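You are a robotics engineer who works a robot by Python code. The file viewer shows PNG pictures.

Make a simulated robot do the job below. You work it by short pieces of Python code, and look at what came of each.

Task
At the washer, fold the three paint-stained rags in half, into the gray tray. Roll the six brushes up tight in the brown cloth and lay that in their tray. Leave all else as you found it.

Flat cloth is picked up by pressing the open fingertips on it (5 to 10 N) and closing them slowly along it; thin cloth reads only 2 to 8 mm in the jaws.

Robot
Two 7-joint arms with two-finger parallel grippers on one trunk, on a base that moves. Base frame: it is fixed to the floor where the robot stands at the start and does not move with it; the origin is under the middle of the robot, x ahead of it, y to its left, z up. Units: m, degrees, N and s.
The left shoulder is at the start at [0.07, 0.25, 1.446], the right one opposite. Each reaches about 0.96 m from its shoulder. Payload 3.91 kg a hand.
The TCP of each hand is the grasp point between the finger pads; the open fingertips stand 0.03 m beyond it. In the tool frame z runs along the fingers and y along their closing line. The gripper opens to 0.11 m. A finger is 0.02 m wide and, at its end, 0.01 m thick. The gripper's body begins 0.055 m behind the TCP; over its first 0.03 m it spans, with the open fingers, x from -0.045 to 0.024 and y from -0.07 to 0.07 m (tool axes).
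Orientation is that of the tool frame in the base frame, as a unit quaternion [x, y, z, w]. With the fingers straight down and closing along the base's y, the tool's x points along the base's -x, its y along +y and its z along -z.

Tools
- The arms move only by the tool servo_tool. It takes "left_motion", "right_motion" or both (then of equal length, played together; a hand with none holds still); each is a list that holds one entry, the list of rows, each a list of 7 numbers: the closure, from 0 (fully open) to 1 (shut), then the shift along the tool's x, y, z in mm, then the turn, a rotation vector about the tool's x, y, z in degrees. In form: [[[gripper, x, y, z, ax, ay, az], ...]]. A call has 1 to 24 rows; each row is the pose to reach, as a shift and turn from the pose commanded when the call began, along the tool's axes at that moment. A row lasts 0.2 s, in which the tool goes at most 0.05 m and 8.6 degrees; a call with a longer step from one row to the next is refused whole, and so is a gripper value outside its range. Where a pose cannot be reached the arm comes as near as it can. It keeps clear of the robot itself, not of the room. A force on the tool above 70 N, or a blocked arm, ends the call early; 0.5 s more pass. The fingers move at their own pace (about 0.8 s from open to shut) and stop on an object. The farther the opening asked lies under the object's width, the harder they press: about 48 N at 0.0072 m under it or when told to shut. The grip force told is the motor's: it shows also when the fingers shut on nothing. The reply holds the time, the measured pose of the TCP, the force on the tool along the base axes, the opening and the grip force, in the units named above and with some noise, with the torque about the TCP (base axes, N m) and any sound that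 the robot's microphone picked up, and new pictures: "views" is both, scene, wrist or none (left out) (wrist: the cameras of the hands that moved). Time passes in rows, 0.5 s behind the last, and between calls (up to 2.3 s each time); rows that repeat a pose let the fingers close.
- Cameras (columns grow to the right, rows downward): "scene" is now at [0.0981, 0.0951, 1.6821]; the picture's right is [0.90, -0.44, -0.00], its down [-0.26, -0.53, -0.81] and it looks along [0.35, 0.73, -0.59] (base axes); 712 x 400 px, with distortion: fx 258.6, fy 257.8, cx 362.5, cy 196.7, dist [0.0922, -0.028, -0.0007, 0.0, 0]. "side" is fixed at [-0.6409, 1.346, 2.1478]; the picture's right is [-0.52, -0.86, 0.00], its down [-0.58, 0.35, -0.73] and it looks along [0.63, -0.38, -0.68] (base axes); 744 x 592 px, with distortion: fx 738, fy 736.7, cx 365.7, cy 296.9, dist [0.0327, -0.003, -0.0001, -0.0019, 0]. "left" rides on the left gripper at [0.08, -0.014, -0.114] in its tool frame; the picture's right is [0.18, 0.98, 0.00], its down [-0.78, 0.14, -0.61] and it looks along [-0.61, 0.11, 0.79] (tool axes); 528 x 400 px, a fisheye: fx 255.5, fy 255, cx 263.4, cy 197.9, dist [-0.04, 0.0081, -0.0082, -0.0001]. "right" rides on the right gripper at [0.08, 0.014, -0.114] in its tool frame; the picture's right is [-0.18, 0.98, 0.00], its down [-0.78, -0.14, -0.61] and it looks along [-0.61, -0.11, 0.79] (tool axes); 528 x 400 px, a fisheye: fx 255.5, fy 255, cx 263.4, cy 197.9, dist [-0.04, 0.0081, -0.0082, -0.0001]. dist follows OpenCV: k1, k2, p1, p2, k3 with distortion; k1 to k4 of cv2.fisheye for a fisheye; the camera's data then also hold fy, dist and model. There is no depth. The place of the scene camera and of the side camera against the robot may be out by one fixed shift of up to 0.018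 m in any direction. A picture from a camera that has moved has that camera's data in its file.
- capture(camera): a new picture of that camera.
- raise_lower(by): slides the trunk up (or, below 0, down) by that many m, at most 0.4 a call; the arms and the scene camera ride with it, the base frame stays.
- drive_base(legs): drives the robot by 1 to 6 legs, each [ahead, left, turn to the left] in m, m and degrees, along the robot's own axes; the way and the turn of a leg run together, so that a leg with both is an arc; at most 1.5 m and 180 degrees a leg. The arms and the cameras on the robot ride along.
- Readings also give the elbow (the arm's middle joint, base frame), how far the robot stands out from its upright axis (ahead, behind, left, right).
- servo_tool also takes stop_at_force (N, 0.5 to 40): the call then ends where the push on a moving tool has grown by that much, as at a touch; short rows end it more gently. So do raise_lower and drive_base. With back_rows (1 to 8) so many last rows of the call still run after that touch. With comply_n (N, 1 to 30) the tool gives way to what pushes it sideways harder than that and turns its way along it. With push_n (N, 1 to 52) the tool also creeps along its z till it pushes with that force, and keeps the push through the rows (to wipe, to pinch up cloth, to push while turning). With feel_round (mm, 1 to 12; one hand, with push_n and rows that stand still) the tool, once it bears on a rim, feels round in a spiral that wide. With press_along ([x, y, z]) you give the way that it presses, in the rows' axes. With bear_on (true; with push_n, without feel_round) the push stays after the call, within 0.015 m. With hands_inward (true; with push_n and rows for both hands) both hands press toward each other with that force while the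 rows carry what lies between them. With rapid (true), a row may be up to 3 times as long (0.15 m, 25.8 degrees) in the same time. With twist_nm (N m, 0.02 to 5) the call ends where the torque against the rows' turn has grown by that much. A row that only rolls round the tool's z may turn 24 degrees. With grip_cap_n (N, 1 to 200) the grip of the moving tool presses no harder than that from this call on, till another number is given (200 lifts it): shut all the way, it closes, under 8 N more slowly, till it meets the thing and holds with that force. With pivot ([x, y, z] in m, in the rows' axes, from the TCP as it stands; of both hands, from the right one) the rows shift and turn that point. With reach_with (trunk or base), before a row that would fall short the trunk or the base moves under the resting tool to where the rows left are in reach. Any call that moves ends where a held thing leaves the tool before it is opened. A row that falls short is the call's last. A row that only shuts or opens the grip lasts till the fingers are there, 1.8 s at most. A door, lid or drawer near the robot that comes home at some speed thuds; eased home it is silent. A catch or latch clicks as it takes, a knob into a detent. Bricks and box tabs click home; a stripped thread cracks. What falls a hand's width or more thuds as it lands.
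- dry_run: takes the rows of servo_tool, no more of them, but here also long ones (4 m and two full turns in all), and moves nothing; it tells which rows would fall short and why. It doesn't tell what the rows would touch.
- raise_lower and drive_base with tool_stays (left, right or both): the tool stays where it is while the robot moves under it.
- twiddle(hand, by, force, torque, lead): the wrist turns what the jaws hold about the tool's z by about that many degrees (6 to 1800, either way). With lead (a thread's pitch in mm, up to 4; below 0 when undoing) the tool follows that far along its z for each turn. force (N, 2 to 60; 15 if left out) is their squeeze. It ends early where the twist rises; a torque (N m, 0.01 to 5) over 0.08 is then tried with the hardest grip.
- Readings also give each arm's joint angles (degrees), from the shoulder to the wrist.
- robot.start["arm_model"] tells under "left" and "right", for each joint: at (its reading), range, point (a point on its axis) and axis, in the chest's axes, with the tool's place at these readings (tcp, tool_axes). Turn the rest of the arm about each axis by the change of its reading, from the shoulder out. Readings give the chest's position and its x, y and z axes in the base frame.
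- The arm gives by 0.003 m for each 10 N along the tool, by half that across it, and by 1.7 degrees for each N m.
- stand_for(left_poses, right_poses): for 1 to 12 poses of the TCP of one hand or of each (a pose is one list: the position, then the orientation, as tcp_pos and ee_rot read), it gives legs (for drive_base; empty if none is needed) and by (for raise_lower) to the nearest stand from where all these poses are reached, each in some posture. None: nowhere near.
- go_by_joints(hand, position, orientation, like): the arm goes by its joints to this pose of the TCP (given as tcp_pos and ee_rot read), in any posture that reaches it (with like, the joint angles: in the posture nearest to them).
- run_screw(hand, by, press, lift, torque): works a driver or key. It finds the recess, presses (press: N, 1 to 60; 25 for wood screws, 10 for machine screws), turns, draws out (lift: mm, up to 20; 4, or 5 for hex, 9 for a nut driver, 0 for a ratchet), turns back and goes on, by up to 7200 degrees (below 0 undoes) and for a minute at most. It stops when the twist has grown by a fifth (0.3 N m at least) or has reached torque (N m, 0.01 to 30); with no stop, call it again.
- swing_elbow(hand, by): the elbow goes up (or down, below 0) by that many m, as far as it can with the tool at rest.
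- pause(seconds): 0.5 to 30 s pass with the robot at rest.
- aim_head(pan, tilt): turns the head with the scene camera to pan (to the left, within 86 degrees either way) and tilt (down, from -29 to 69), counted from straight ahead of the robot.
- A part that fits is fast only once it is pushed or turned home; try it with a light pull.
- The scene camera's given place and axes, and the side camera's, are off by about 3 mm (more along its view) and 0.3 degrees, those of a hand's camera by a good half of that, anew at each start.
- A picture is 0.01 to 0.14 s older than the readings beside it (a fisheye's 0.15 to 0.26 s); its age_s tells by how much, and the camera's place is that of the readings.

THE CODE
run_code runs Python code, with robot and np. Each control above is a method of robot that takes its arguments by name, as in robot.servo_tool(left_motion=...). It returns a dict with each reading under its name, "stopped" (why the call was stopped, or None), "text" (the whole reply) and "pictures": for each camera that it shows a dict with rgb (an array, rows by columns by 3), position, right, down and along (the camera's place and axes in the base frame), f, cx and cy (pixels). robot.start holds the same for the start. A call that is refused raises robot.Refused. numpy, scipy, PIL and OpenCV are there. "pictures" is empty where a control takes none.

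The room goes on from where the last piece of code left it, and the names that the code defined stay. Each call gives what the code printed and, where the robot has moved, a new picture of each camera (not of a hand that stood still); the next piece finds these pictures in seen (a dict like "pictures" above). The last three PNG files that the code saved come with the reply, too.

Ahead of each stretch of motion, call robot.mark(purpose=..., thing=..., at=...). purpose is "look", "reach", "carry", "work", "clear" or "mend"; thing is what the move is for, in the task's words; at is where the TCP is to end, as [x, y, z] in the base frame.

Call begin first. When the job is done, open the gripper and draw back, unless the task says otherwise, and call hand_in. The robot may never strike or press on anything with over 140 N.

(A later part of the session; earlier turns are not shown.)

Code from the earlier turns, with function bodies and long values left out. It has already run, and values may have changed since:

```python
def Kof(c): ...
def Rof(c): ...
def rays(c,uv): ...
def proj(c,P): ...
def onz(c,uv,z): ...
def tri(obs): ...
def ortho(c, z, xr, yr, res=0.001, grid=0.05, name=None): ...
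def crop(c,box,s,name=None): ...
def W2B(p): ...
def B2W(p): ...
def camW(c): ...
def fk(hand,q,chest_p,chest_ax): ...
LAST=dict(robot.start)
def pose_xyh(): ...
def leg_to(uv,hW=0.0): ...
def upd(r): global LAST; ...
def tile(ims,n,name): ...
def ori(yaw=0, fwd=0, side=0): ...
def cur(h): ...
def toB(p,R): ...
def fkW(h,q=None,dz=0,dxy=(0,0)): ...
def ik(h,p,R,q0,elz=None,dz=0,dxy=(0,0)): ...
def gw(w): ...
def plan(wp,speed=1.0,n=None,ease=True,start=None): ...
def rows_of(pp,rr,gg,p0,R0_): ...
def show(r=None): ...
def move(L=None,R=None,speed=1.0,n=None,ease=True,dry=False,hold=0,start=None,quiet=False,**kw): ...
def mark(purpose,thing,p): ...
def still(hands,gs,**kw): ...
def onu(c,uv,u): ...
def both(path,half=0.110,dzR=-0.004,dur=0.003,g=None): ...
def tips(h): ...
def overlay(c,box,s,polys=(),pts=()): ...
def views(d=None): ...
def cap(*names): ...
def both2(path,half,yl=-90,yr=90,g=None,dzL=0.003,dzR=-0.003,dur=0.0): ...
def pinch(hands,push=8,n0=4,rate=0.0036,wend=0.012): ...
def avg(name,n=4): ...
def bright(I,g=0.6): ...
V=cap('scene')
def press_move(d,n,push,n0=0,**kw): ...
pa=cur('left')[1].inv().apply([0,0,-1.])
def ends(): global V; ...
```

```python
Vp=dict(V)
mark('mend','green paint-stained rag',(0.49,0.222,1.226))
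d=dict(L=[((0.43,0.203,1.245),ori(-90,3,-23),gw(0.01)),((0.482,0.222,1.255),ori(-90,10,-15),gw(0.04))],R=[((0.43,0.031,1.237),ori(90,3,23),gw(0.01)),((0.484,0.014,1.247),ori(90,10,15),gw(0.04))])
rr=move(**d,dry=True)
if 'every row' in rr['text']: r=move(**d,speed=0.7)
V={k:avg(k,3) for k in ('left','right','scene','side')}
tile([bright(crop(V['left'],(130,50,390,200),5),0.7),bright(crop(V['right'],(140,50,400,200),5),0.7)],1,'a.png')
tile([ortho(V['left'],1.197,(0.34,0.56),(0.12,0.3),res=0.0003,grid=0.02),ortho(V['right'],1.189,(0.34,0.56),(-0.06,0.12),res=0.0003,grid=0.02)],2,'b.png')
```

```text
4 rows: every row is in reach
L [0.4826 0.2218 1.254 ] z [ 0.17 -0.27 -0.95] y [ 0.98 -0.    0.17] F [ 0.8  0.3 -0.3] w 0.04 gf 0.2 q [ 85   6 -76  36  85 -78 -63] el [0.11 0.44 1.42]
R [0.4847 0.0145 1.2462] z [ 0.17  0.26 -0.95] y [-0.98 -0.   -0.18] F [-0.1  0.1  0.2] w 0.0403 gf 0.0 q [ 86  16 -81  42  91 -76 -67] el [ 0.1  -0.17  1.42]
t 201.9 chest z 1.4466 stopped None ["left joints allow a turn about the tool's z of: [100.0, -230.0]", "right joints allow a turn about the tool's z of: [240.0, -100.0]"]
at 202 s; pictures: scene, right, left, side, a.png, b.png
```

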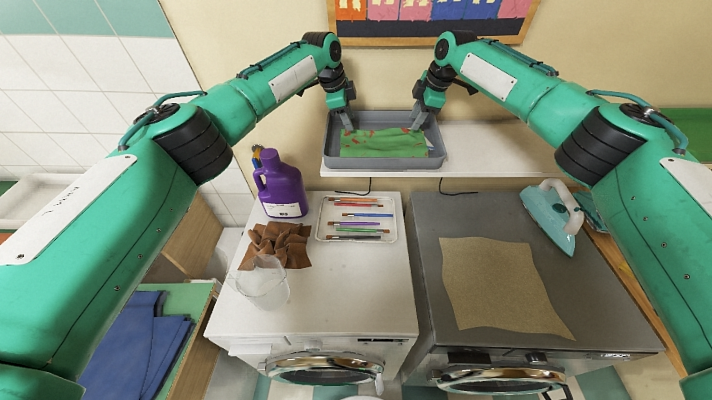

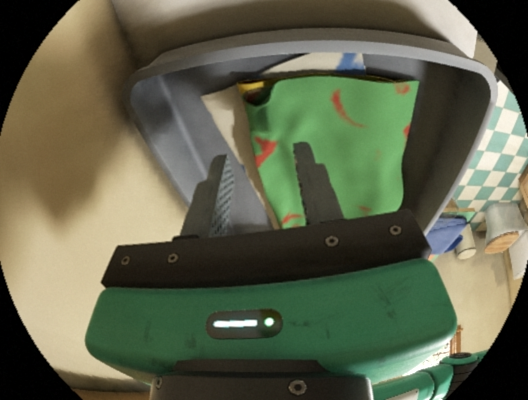

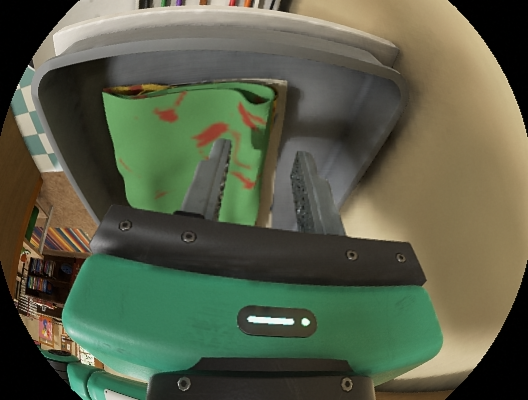

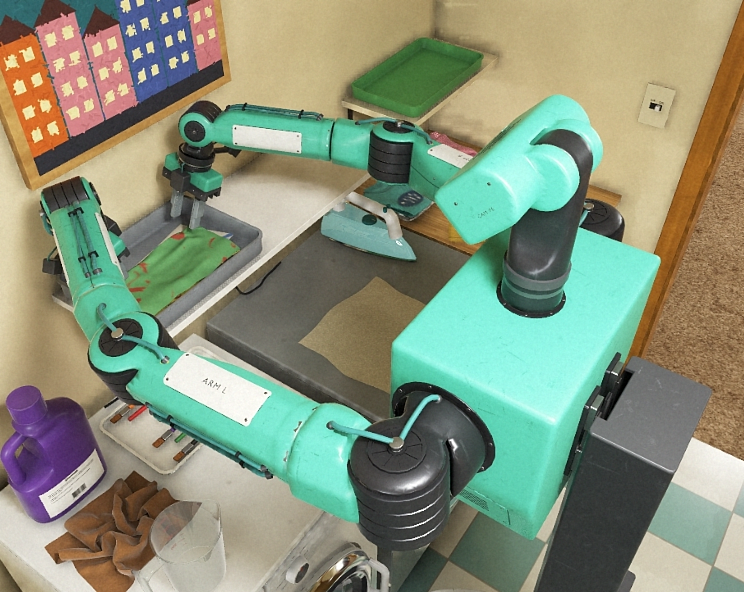

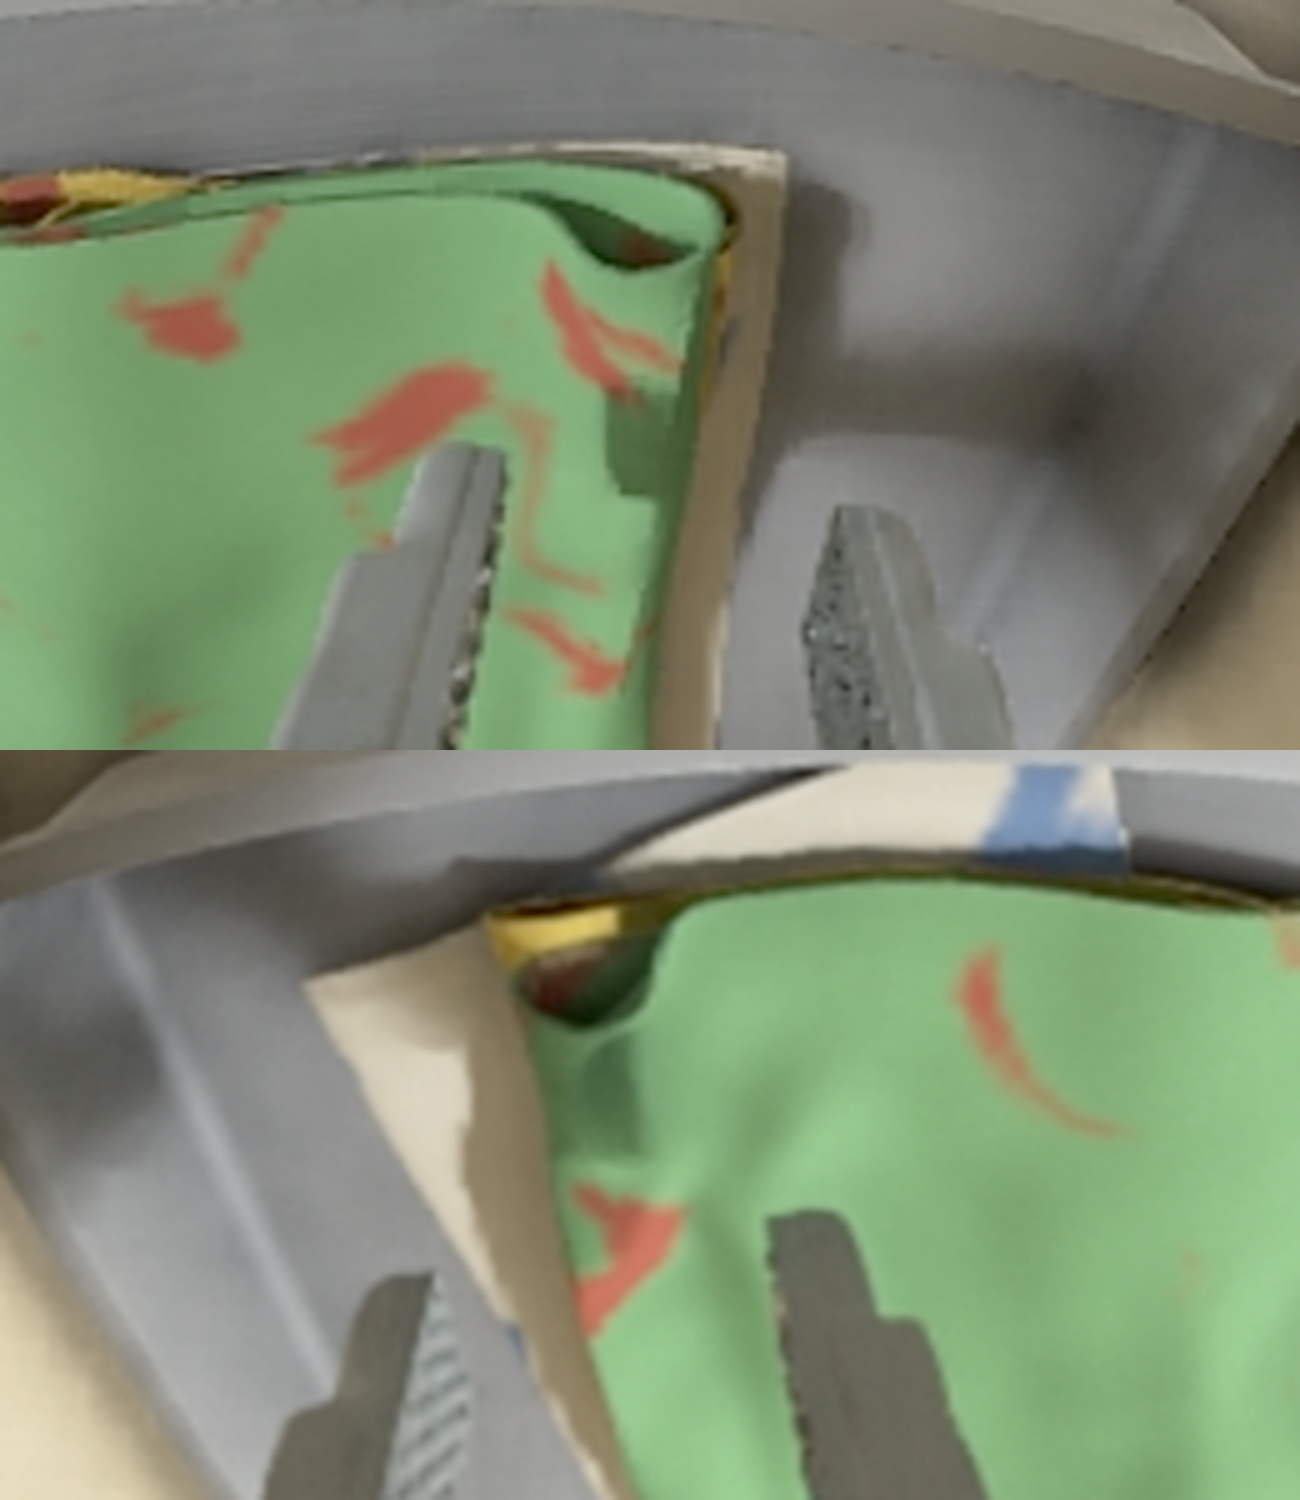

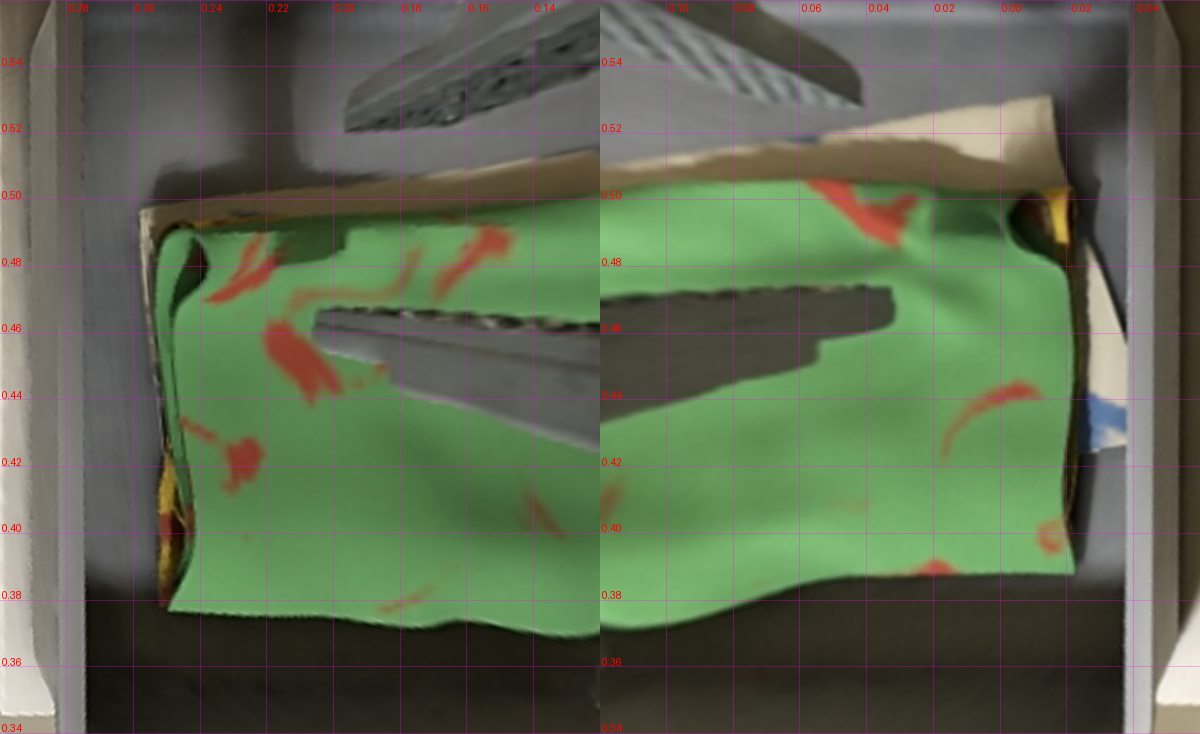

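```python
print('L top',tri([(V['left'],(258,103)),(Vp['left'],(394,152))]),'neck',tri([(V['left'],(236,90)),(Vp['left'],(356,118))]),'white',tri([(V['left'],(287,81)),(Vp['left'],(414,120))]),'back',tri([(V['left'],(275,95)),(Vp['left'],(406,138))]))
print('R top',tri([(V['right'],(258,106)),(Vp['right'],(126,153))]),'neck',tri([(V['right'],(278,82)),(Vp['right'],(143,118))]),'yel',tri([(V['right'],(237,83)),(Vp['right'],(109,129))]),'back',tri([(V['right'],(243,98)),(Vp['right'],(111,143))]))
```

```text
L top (array([0.4792, 0.2469, 1.2102]), [0.0, 0.0]) neck (array([0.4678, 0.2374, 1.1811]), [0.001, 0.001]) white (array([0.5028, 0.2487, 1.1803]), [0.0004, 0.0004]) back (array([0.4923, 0.2457, 1.1962]), [0.0002, 0.0002])
R top (array([ 0.4926, -0.0049,  1.1935]), [0.0004, 0.0004]) neck (array([ 0.4792, -0.0142,  1.18  ]), [0.0, 0.0]) yel (array([ 0.5078, -0.0128,  1.1754]), [0.0014, 0.0014]) back (array([ 0.5035, -0.0083,  1.1861]), [0.0009, 0.0009])
at 202 s; pictures: none, as the robot has not moved
```

```python
def tcp_for(tip,R): return np.array(tip,float)-R.apply([0,0,0.03])
RL,RR=ori(-90,8,-9),ori(90,8,9)
pL=tcp_for((0.482,0.229,1.1935),RL); pR=tcp_for((0.493,0.008,1.1845),RR)
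mark('mend','green paint-stained rag',pL)
d=dict(L=[(pL,RL,gw(0.036))],R=[(pR,RR,gw(0.036))])
rr=move(**d,dry=True)
if 'every row' in rr['text']:
    r=move(**d,n=4)
    r=still(['left','right'],[gw(0.028),gw(0.02),gw(0.012),1,1])
    if min(LAST['left_grip_width'],LAST['right_grip_width'])>0.0012:
        r=move(L=[(pL+[-0.004,0,0.035],)],R=[(pR+[-0.006,0,0.035],)],n=4)
V={k:avg(k,2) for k in ('left','right','scene','side')}
tile([bright(crop(V['left'],(130,50,390,200),5),0.7),bright(crop(V['right'],(140,50,400,200),5),0.7)],1,'a.png')
```

```text
3 rows: every row is in reach
L [0.4771 0.2334 1.2228] z [ 0.13 -0.15 -0.98] y [0.99 0.   0.14] F [ 0.4 -0.1  0. ] w 0.0371 gf 0.1 q [ 84   4 -79  34  82 -80 -62] el [0.11 0.42 1.41]
R [0.4889 0.0032 1.214 ] z [ 0.14  0.15 -0.98] y [-0.99 -0.   -0.14] F [ 0.1  0.1 -0.1] w 0.0371 gf 0.2 q [ 85  12 -83  35  88 -78 -69] el [ 0.11 -0.15  1.41]
t 203.1 chest z 1.4467 stopped None ["left joints allow a turn about the tool's z of: [100.0, -230.0]", "right joints allow a turn about the tool's z of: [240.0, -100.0]"]
L [0.4775 0.2333 1.2231] z [ 0.13 -0.16 -0.98] y [0.99 0.   0.13] F [ 0.5 -0.4  0.1] w 0.0032 gf 13.7 q [ 84   4 -79  34  82 -80 -62] el [0.11 0.42 1.41]
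R [0.4886 0.0029 1.2142] z [ 0.14  0.15 -0.98] y [-0.99 -0.   -0.14] F [0.5 0.6 0.5] w 0.0032 gf 12.8 q [ 85  12 -83  35  88 -78 -69] el [ 0.11 -0.15  1.41]
t 214.2 chest z 1.4467 stopped None ["left joints allow a turn about the tool's z of: [100.0, -230.0]", "right joints allow a turn about the tool's z of: [240.0, -100.0]"]
L [0.4737 0.2339 1.2575] z [ 0.13 -0.16 -0.98] y [0.99 0.   0.13] F [ 0.2 -0.3 -0.6] w 0.0032 gf 13.9 q [ 87   6 -80  37  84 -82 -60] el [0.11 0.43 1.43]
R [0.4831 0.0032 1.2487] z [ 0.14  0.16 -0.98] y [-0.99 -0.   -0.14] F [ 0.2  0.6 -0.1] w 0.0029 gf 11.4 q [ 88  14 -85  39  90 -80 -66] el [ 0.1  -0.16  1.43]
t 215.4 chest z 1.4466 stopped None ["left joints allow a turn about the tool's z of: [110.0, -230.0]", "right joints allow a turn about the tool's z of: [240.0, -100.0]"]
at 216 s; pictures: scene, right, left, side, a.png
```

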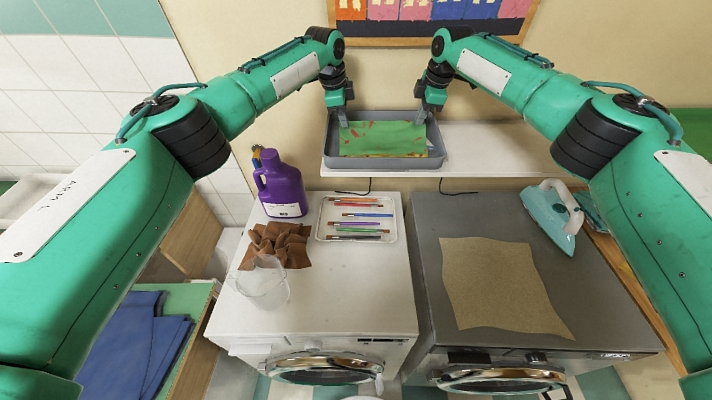

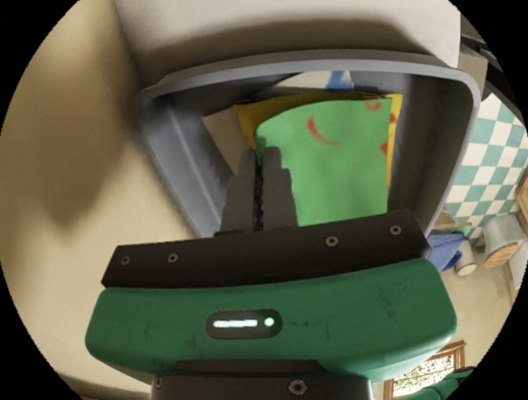

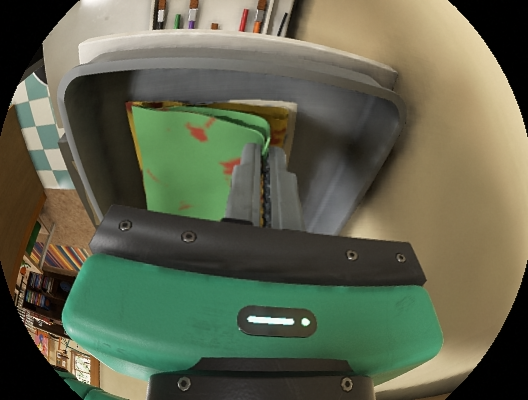

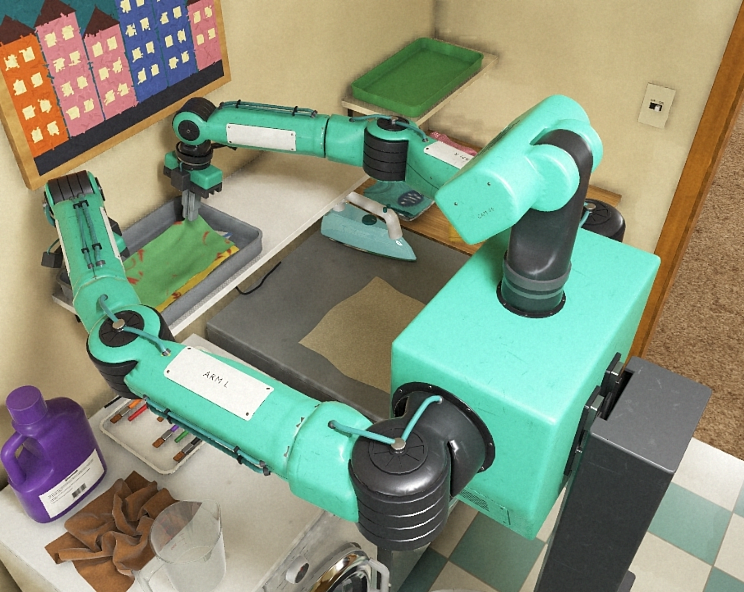

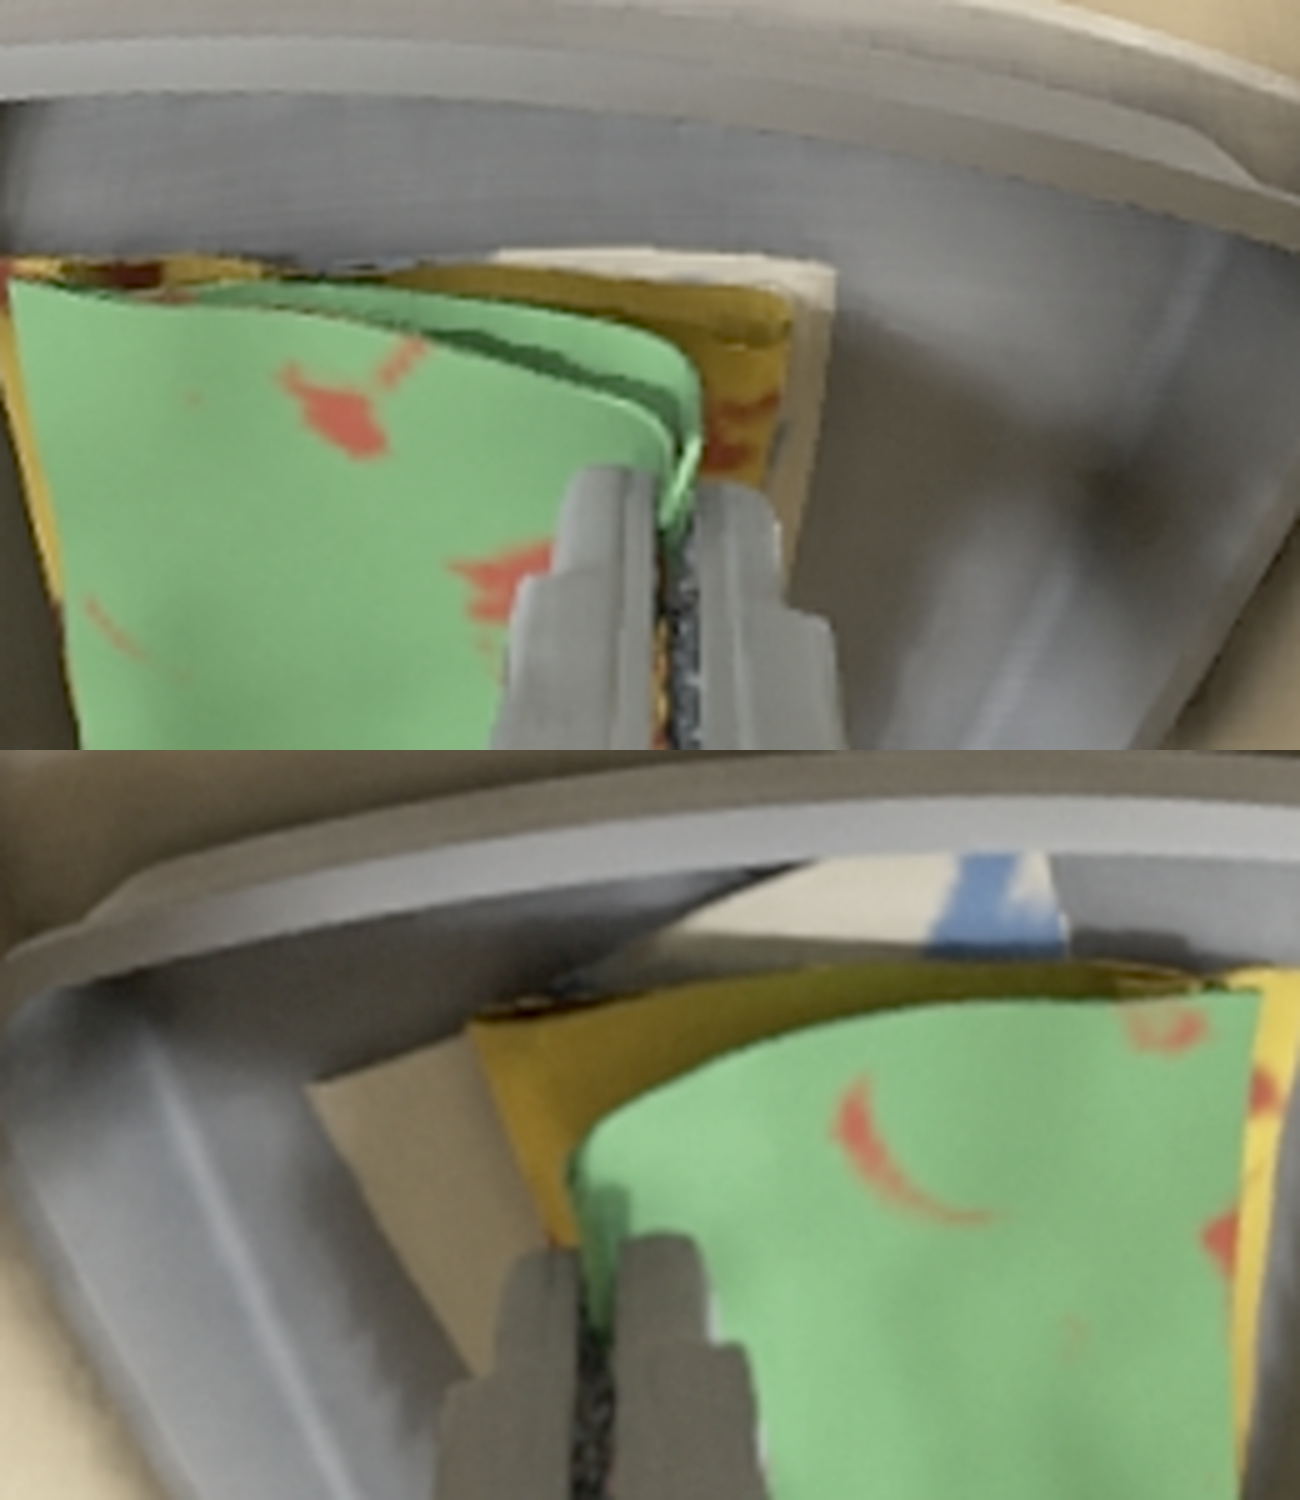

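```python
mark('mend','green paint-stained rag',(0.42,0.233,1.37))
d=dict(L=[((0.445,0.233,1.305),ori(-90,6,-9)),((0.415,0.233,1.345),ori(-90,4,-9)),((0.42,0.233,1.375),ori(-90,4,-9))],R=[((0.450,0.003,1.297),ori(90,6,9)),((0.418,0.003,1.337),ori(90,4,9)),((0.422,0.003,1.367),ori(90,4,9))])
r=move(**d,speed=0.5)
V={k:avg(k,2) for k in ('left','right','scene','side')}
tile([crop(V['scene'],(320,90,460,175),5.2),crop(V['side'],(50,180,260,340),3.6),crop(V['right'],(150,60,350,220),3.7),crop(V['left'],(180,60,380,220),3.7)],2,'a.png')
```

```text
L [0.419  0.2324 1.3749] z [ 0.07 -0.15 -0.99] y [1.   0.   0.07] F [ 0.4  0.2 -0.2] w 0.0032 gf 14.5 q [ 95  12 -78  51  89 -94 -50] el [0.11 0.48 1.48]
R [0.4212 0.0035 1.367 ] z [ 0.07  0.15 -0.99] y [-1.    0.01 -0.07] F [ 0.1  0.1 -0.2] w 0.0029 gf 10.6 q [ 96  22 -83  56  95 -92 -55] el [ 0.09 -0.21  1.49]
t 217.8 chest z 1.4473 stopped None ["left joints allow a turn about the tool's z of: [120.0, -220.0]", "right joints allow a turn about the tool's z of: [230.0, -110.0]"]
at 219 s; pictures: scene, right, left, side, a.png
```

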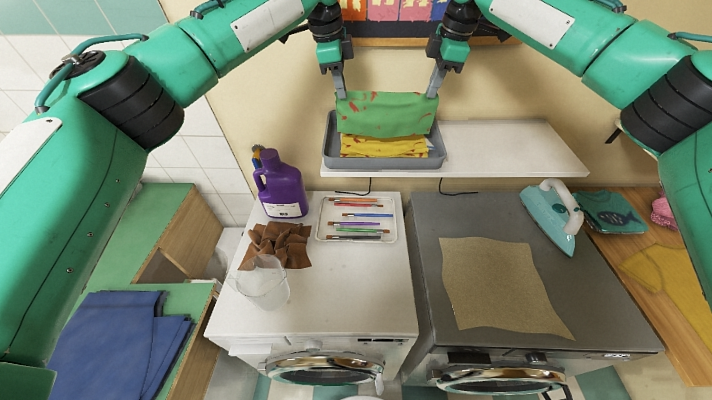

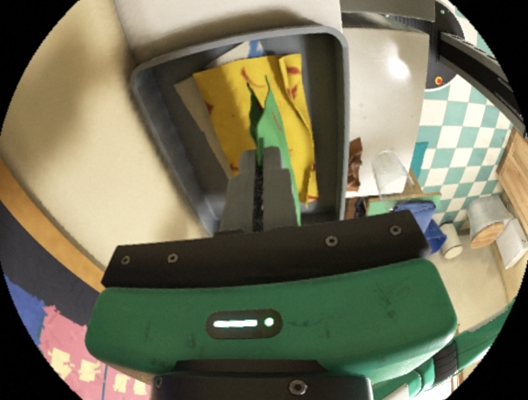

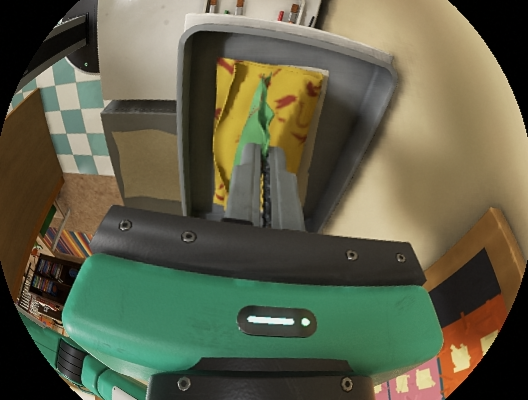

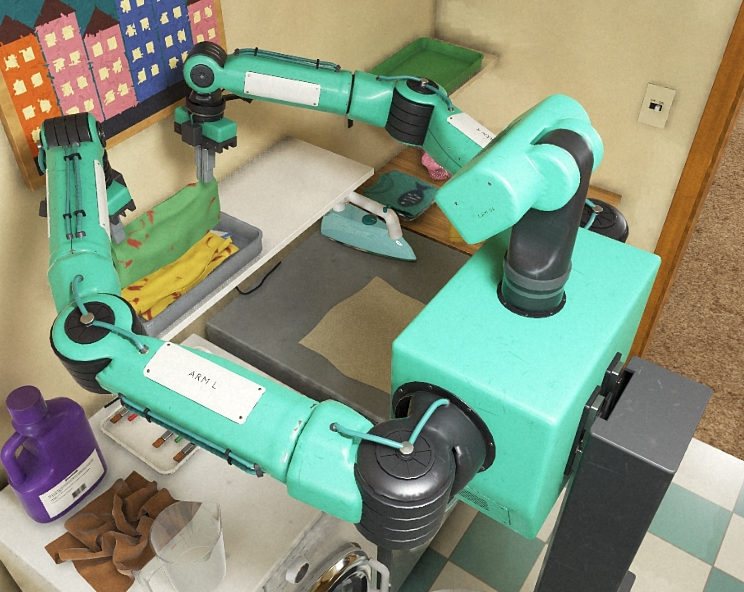

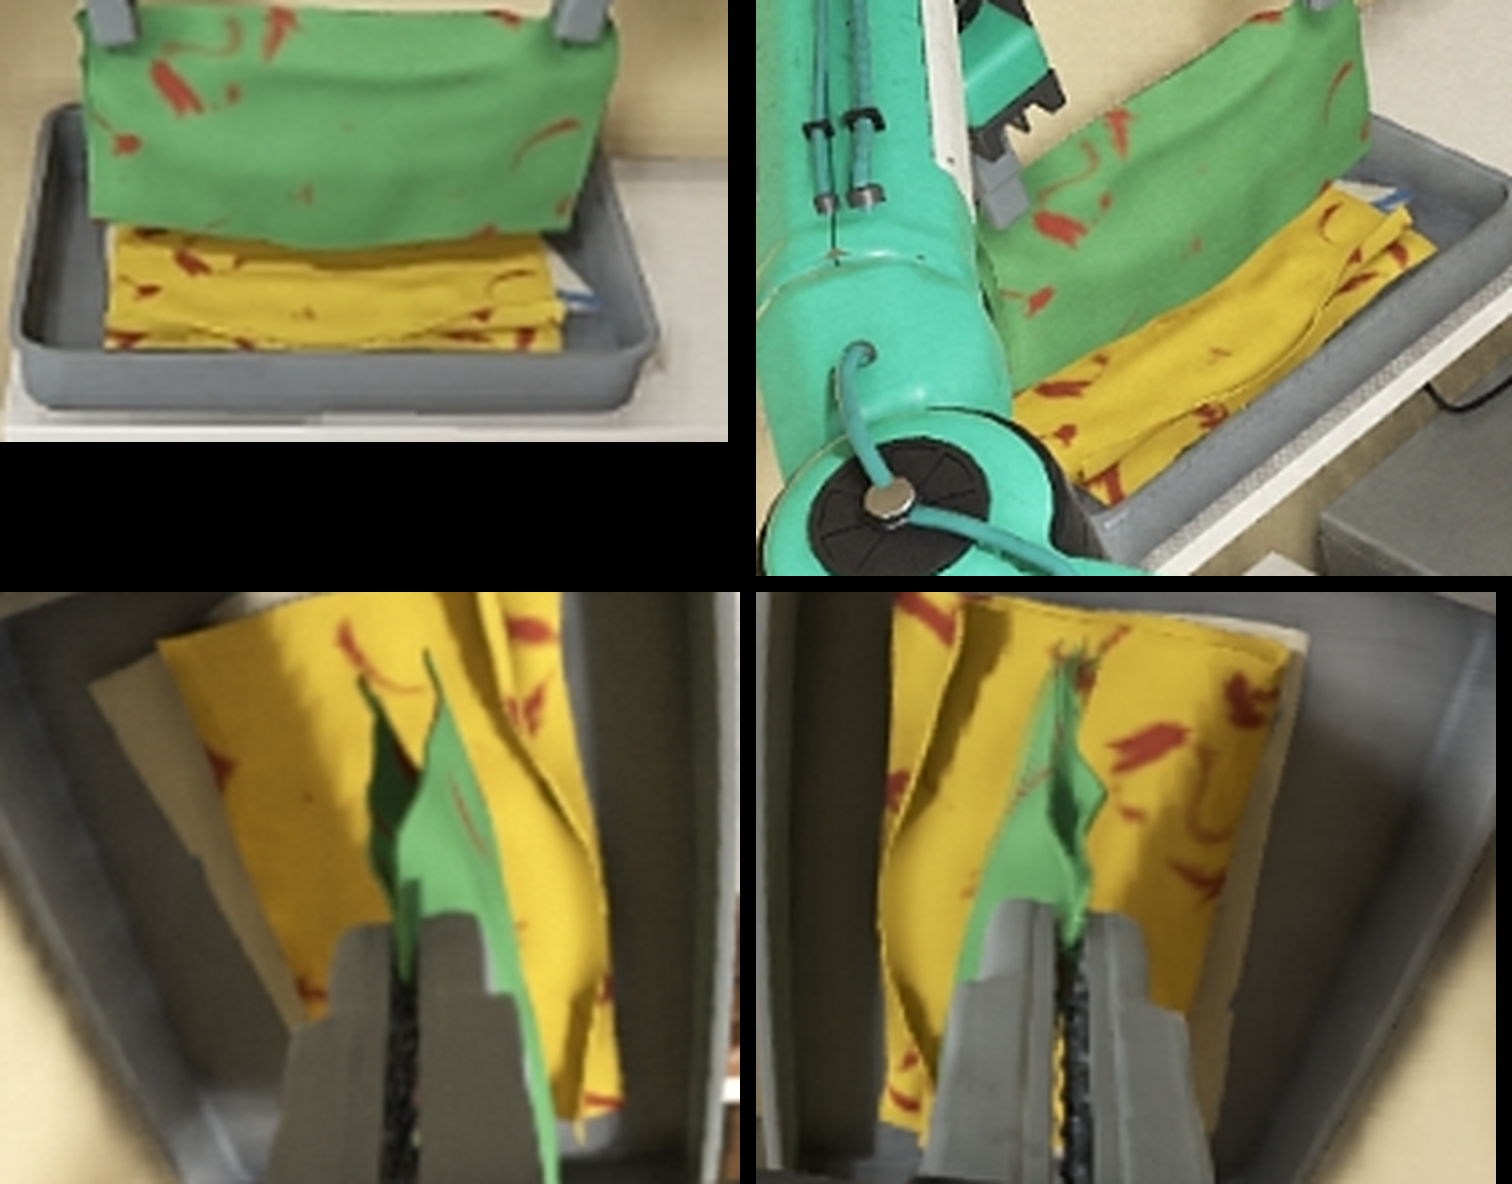

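```python
print(onu(V['scene'],[(337.5,131.5),(388,138),(429.5,133.5)],0.421))
print(tri([(V['right'],(265.5,75.5)),(V['scene'],(429.5,133.5))]), tri([(V['left'],(264,76)),(V['scene'],(337.5,131.5))]))
tile([ortho(V['left'],1.184,(0.33,0.56),(0.08,0.3),res=0.0003,grid=0.02),ortho(V['right'],1.176,(0.33,0.56),(-0.06,0.16),res=0.0003,grid=0.02)],2,'b.png')
```

```text
[[ 0.421   0.2445  1.2415]
 [ 0.421   0.1016  1.2198]
 [ 0.421  -0.0134  1.2338]]
(array([ 0.4218, -0.0131,  1.2336]), [0.0006, 0.0006]) (array([0.4223, 0.246 , 1.2398]), [0.0015, 0.0015])
at 219 s; pictures: b.png
```

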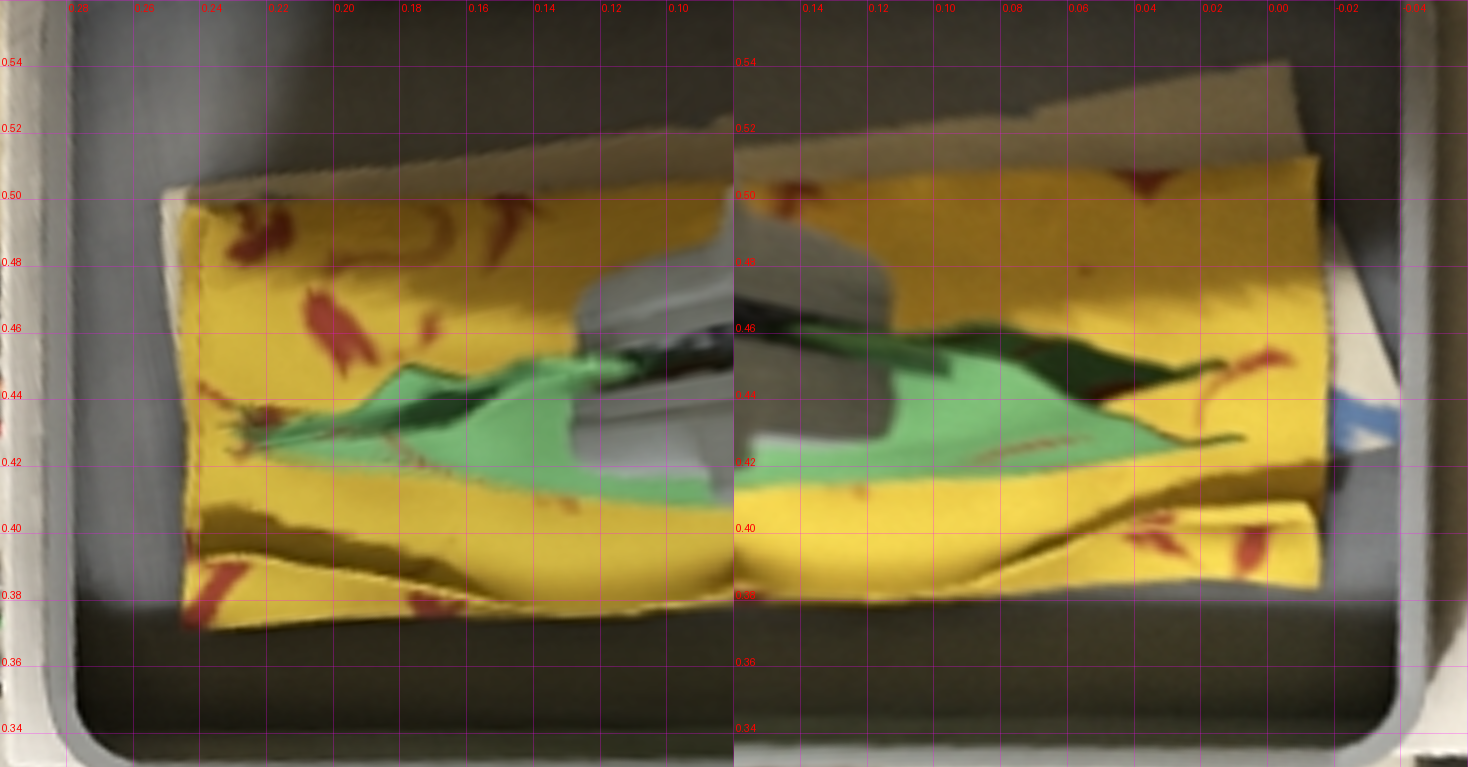

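```python
def tipsboth(path,vL=0.2275,vR=0.008,sL=-9,sR=9,g=None):
    L=[];R=[]
    for u,z,f in path:
        a,b=ori(-90,f,sL),ori(90,f,sR)
        L.append((tcp_for((u-0.002,vL,z+0.004),a),a,g)); R.append((tcp_for((u+0.003,vR,z-0.004),b),b,g))
    return dict(L=L,R=R)
mark('carry','green paint-stained rag',(0.385,0.233,1.222))
d=tipsboth([(0.475,1.338,16),(0.500,1.316,20)])
rr=move(**d,dry=True)
if 'every row' in rr['text']:
    r=move(**d,speed=0.6,quiet=True)
    r=move(**tipsboth([(0.486,1.297,17),(0.463,1.283,13),(0.438,1.262,9)]),speed=0.35)
V={k:avg(k,2) for k in ('left','right','scene','side')}
tile([crop(V['scene'],(320,90,460,175),5.2),crop(V['side'],(50,180,260,340),3.6),crop(V['right'],(150,40,350,200),3.7),crop(V['left'],(180,40,380,200),3.7)],2,'a.png')
```

```text
4 rows: every row is in reach
L [0.432  0.2332 1.2945] z [ 0.15 -0.16 -0.98] y [ 0.99 -0.01  0.16] F [ 0.6 -0.1 -0.1] w 0.0032 gf 14.5 q [ 88  14 -80  55  84 -84 -50] el [0.11 0.49 1.44]
R [0.4361 0.0037 1.2867] z [ 0.16  0.16 -0.97] y [-0.99  0.   -0.16] F [0.  0.5 0.3] w 0.0029 gf 11.1 q [ 90  24 -84  59  89 -82 -55] el [ 0.09 -0.23  1.45]
t 223.6 chest z 1.4474 stopped None ["left joints allow a turn about the tool's z of: [120.0, -220.0]", "right joints allow a turn about the tool's z of: [230.0, -110.0]"]
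at 224 s; pictures: scene, right, left, side, a.png
```

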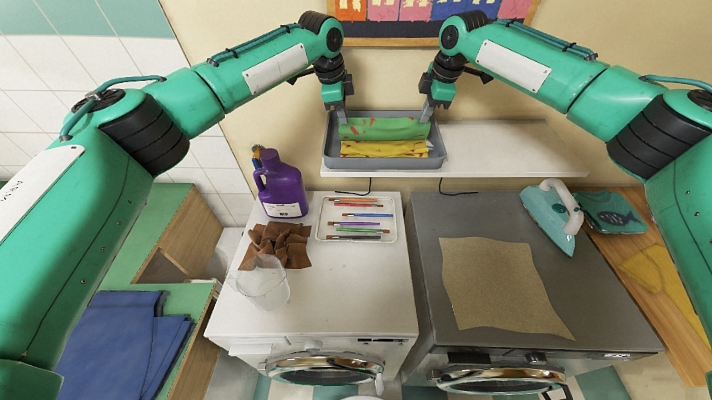

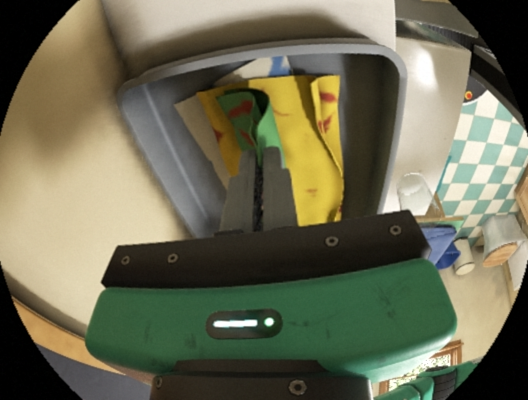

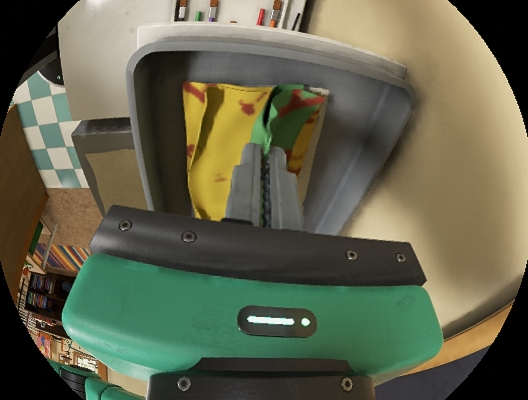

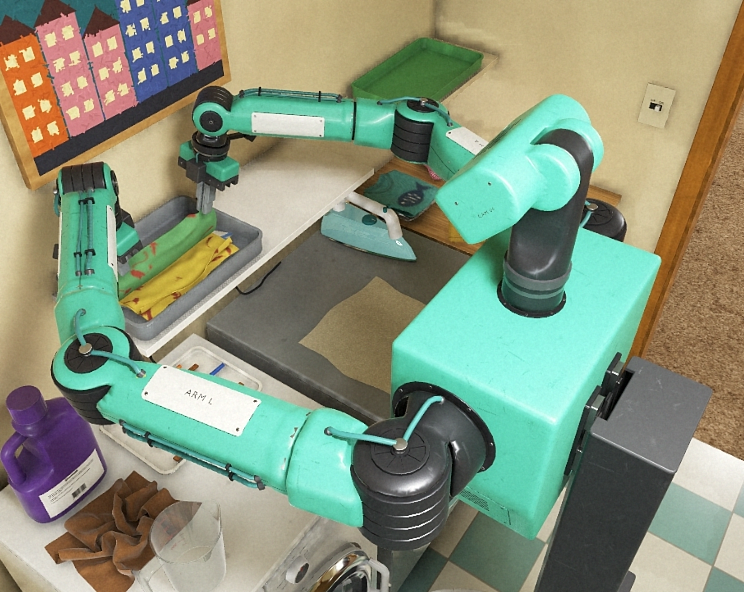

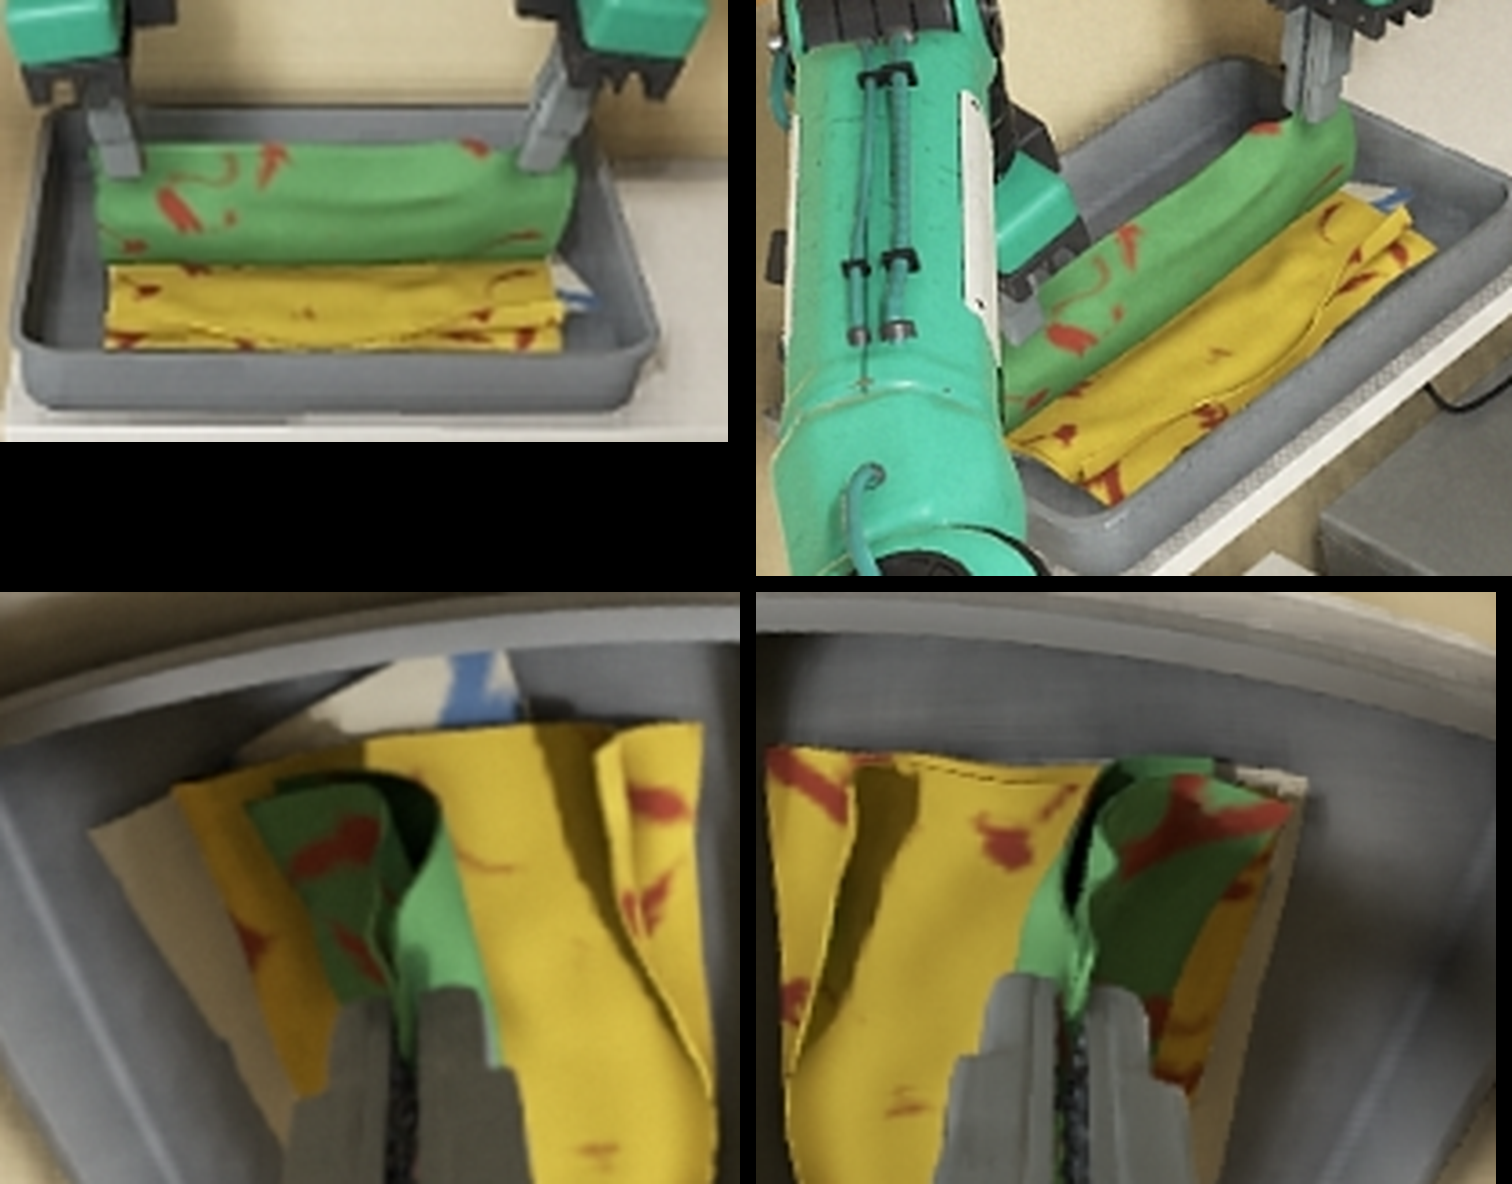

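```python
r=move(**tipsboth([(0.415,1.232,4),(0.400,1.204,1),(0.388,1.190,0),(0.381,1.187,-1)]),speed=0.25)
V={k:avg(k,2) for k in ('left','right','scene','side')}
tile([crop(V['scene'],(320,90,460,175),5.2),crop(V['side'],(50,180,260,340),3.6),bright(crop(V['right'],(110,60,330,220),3.4),.7),bright(crop(V['left'],(200,60,420,220),3.4),.7)],2,'a.png')
```

```text
L [0.38   0.2313 1.2227] z [-0.02 -0.16 -0.99] y [ 1.    0.   -0.02] F [ 1.5 -0.6  3.4] w 0.0038 gf 17.9 q [ 83  16 -81  62  88 -87 -45] el [0.1  0.51 1.4 ]
R [0.3846 0.0024 1.2138] z [-0.02  0.15 -0.99] y [-1.   -0.    0.02] F [1.2 0.8 2.8] w 0.0029 gf 11.3 q [ 84  26 -86  64  92 -85 -52] el [ 0.08 -0.24  1.41]
t 226.1 chest z 1.4467 stopped None ["left joints allow a turn about the tool's z of: [120.0, -220.0]", "right joints allow a turn about the tool's z of: [220.0, -110.0]"]
at 226 s; pictures: scene, right, left, side, a.png
```

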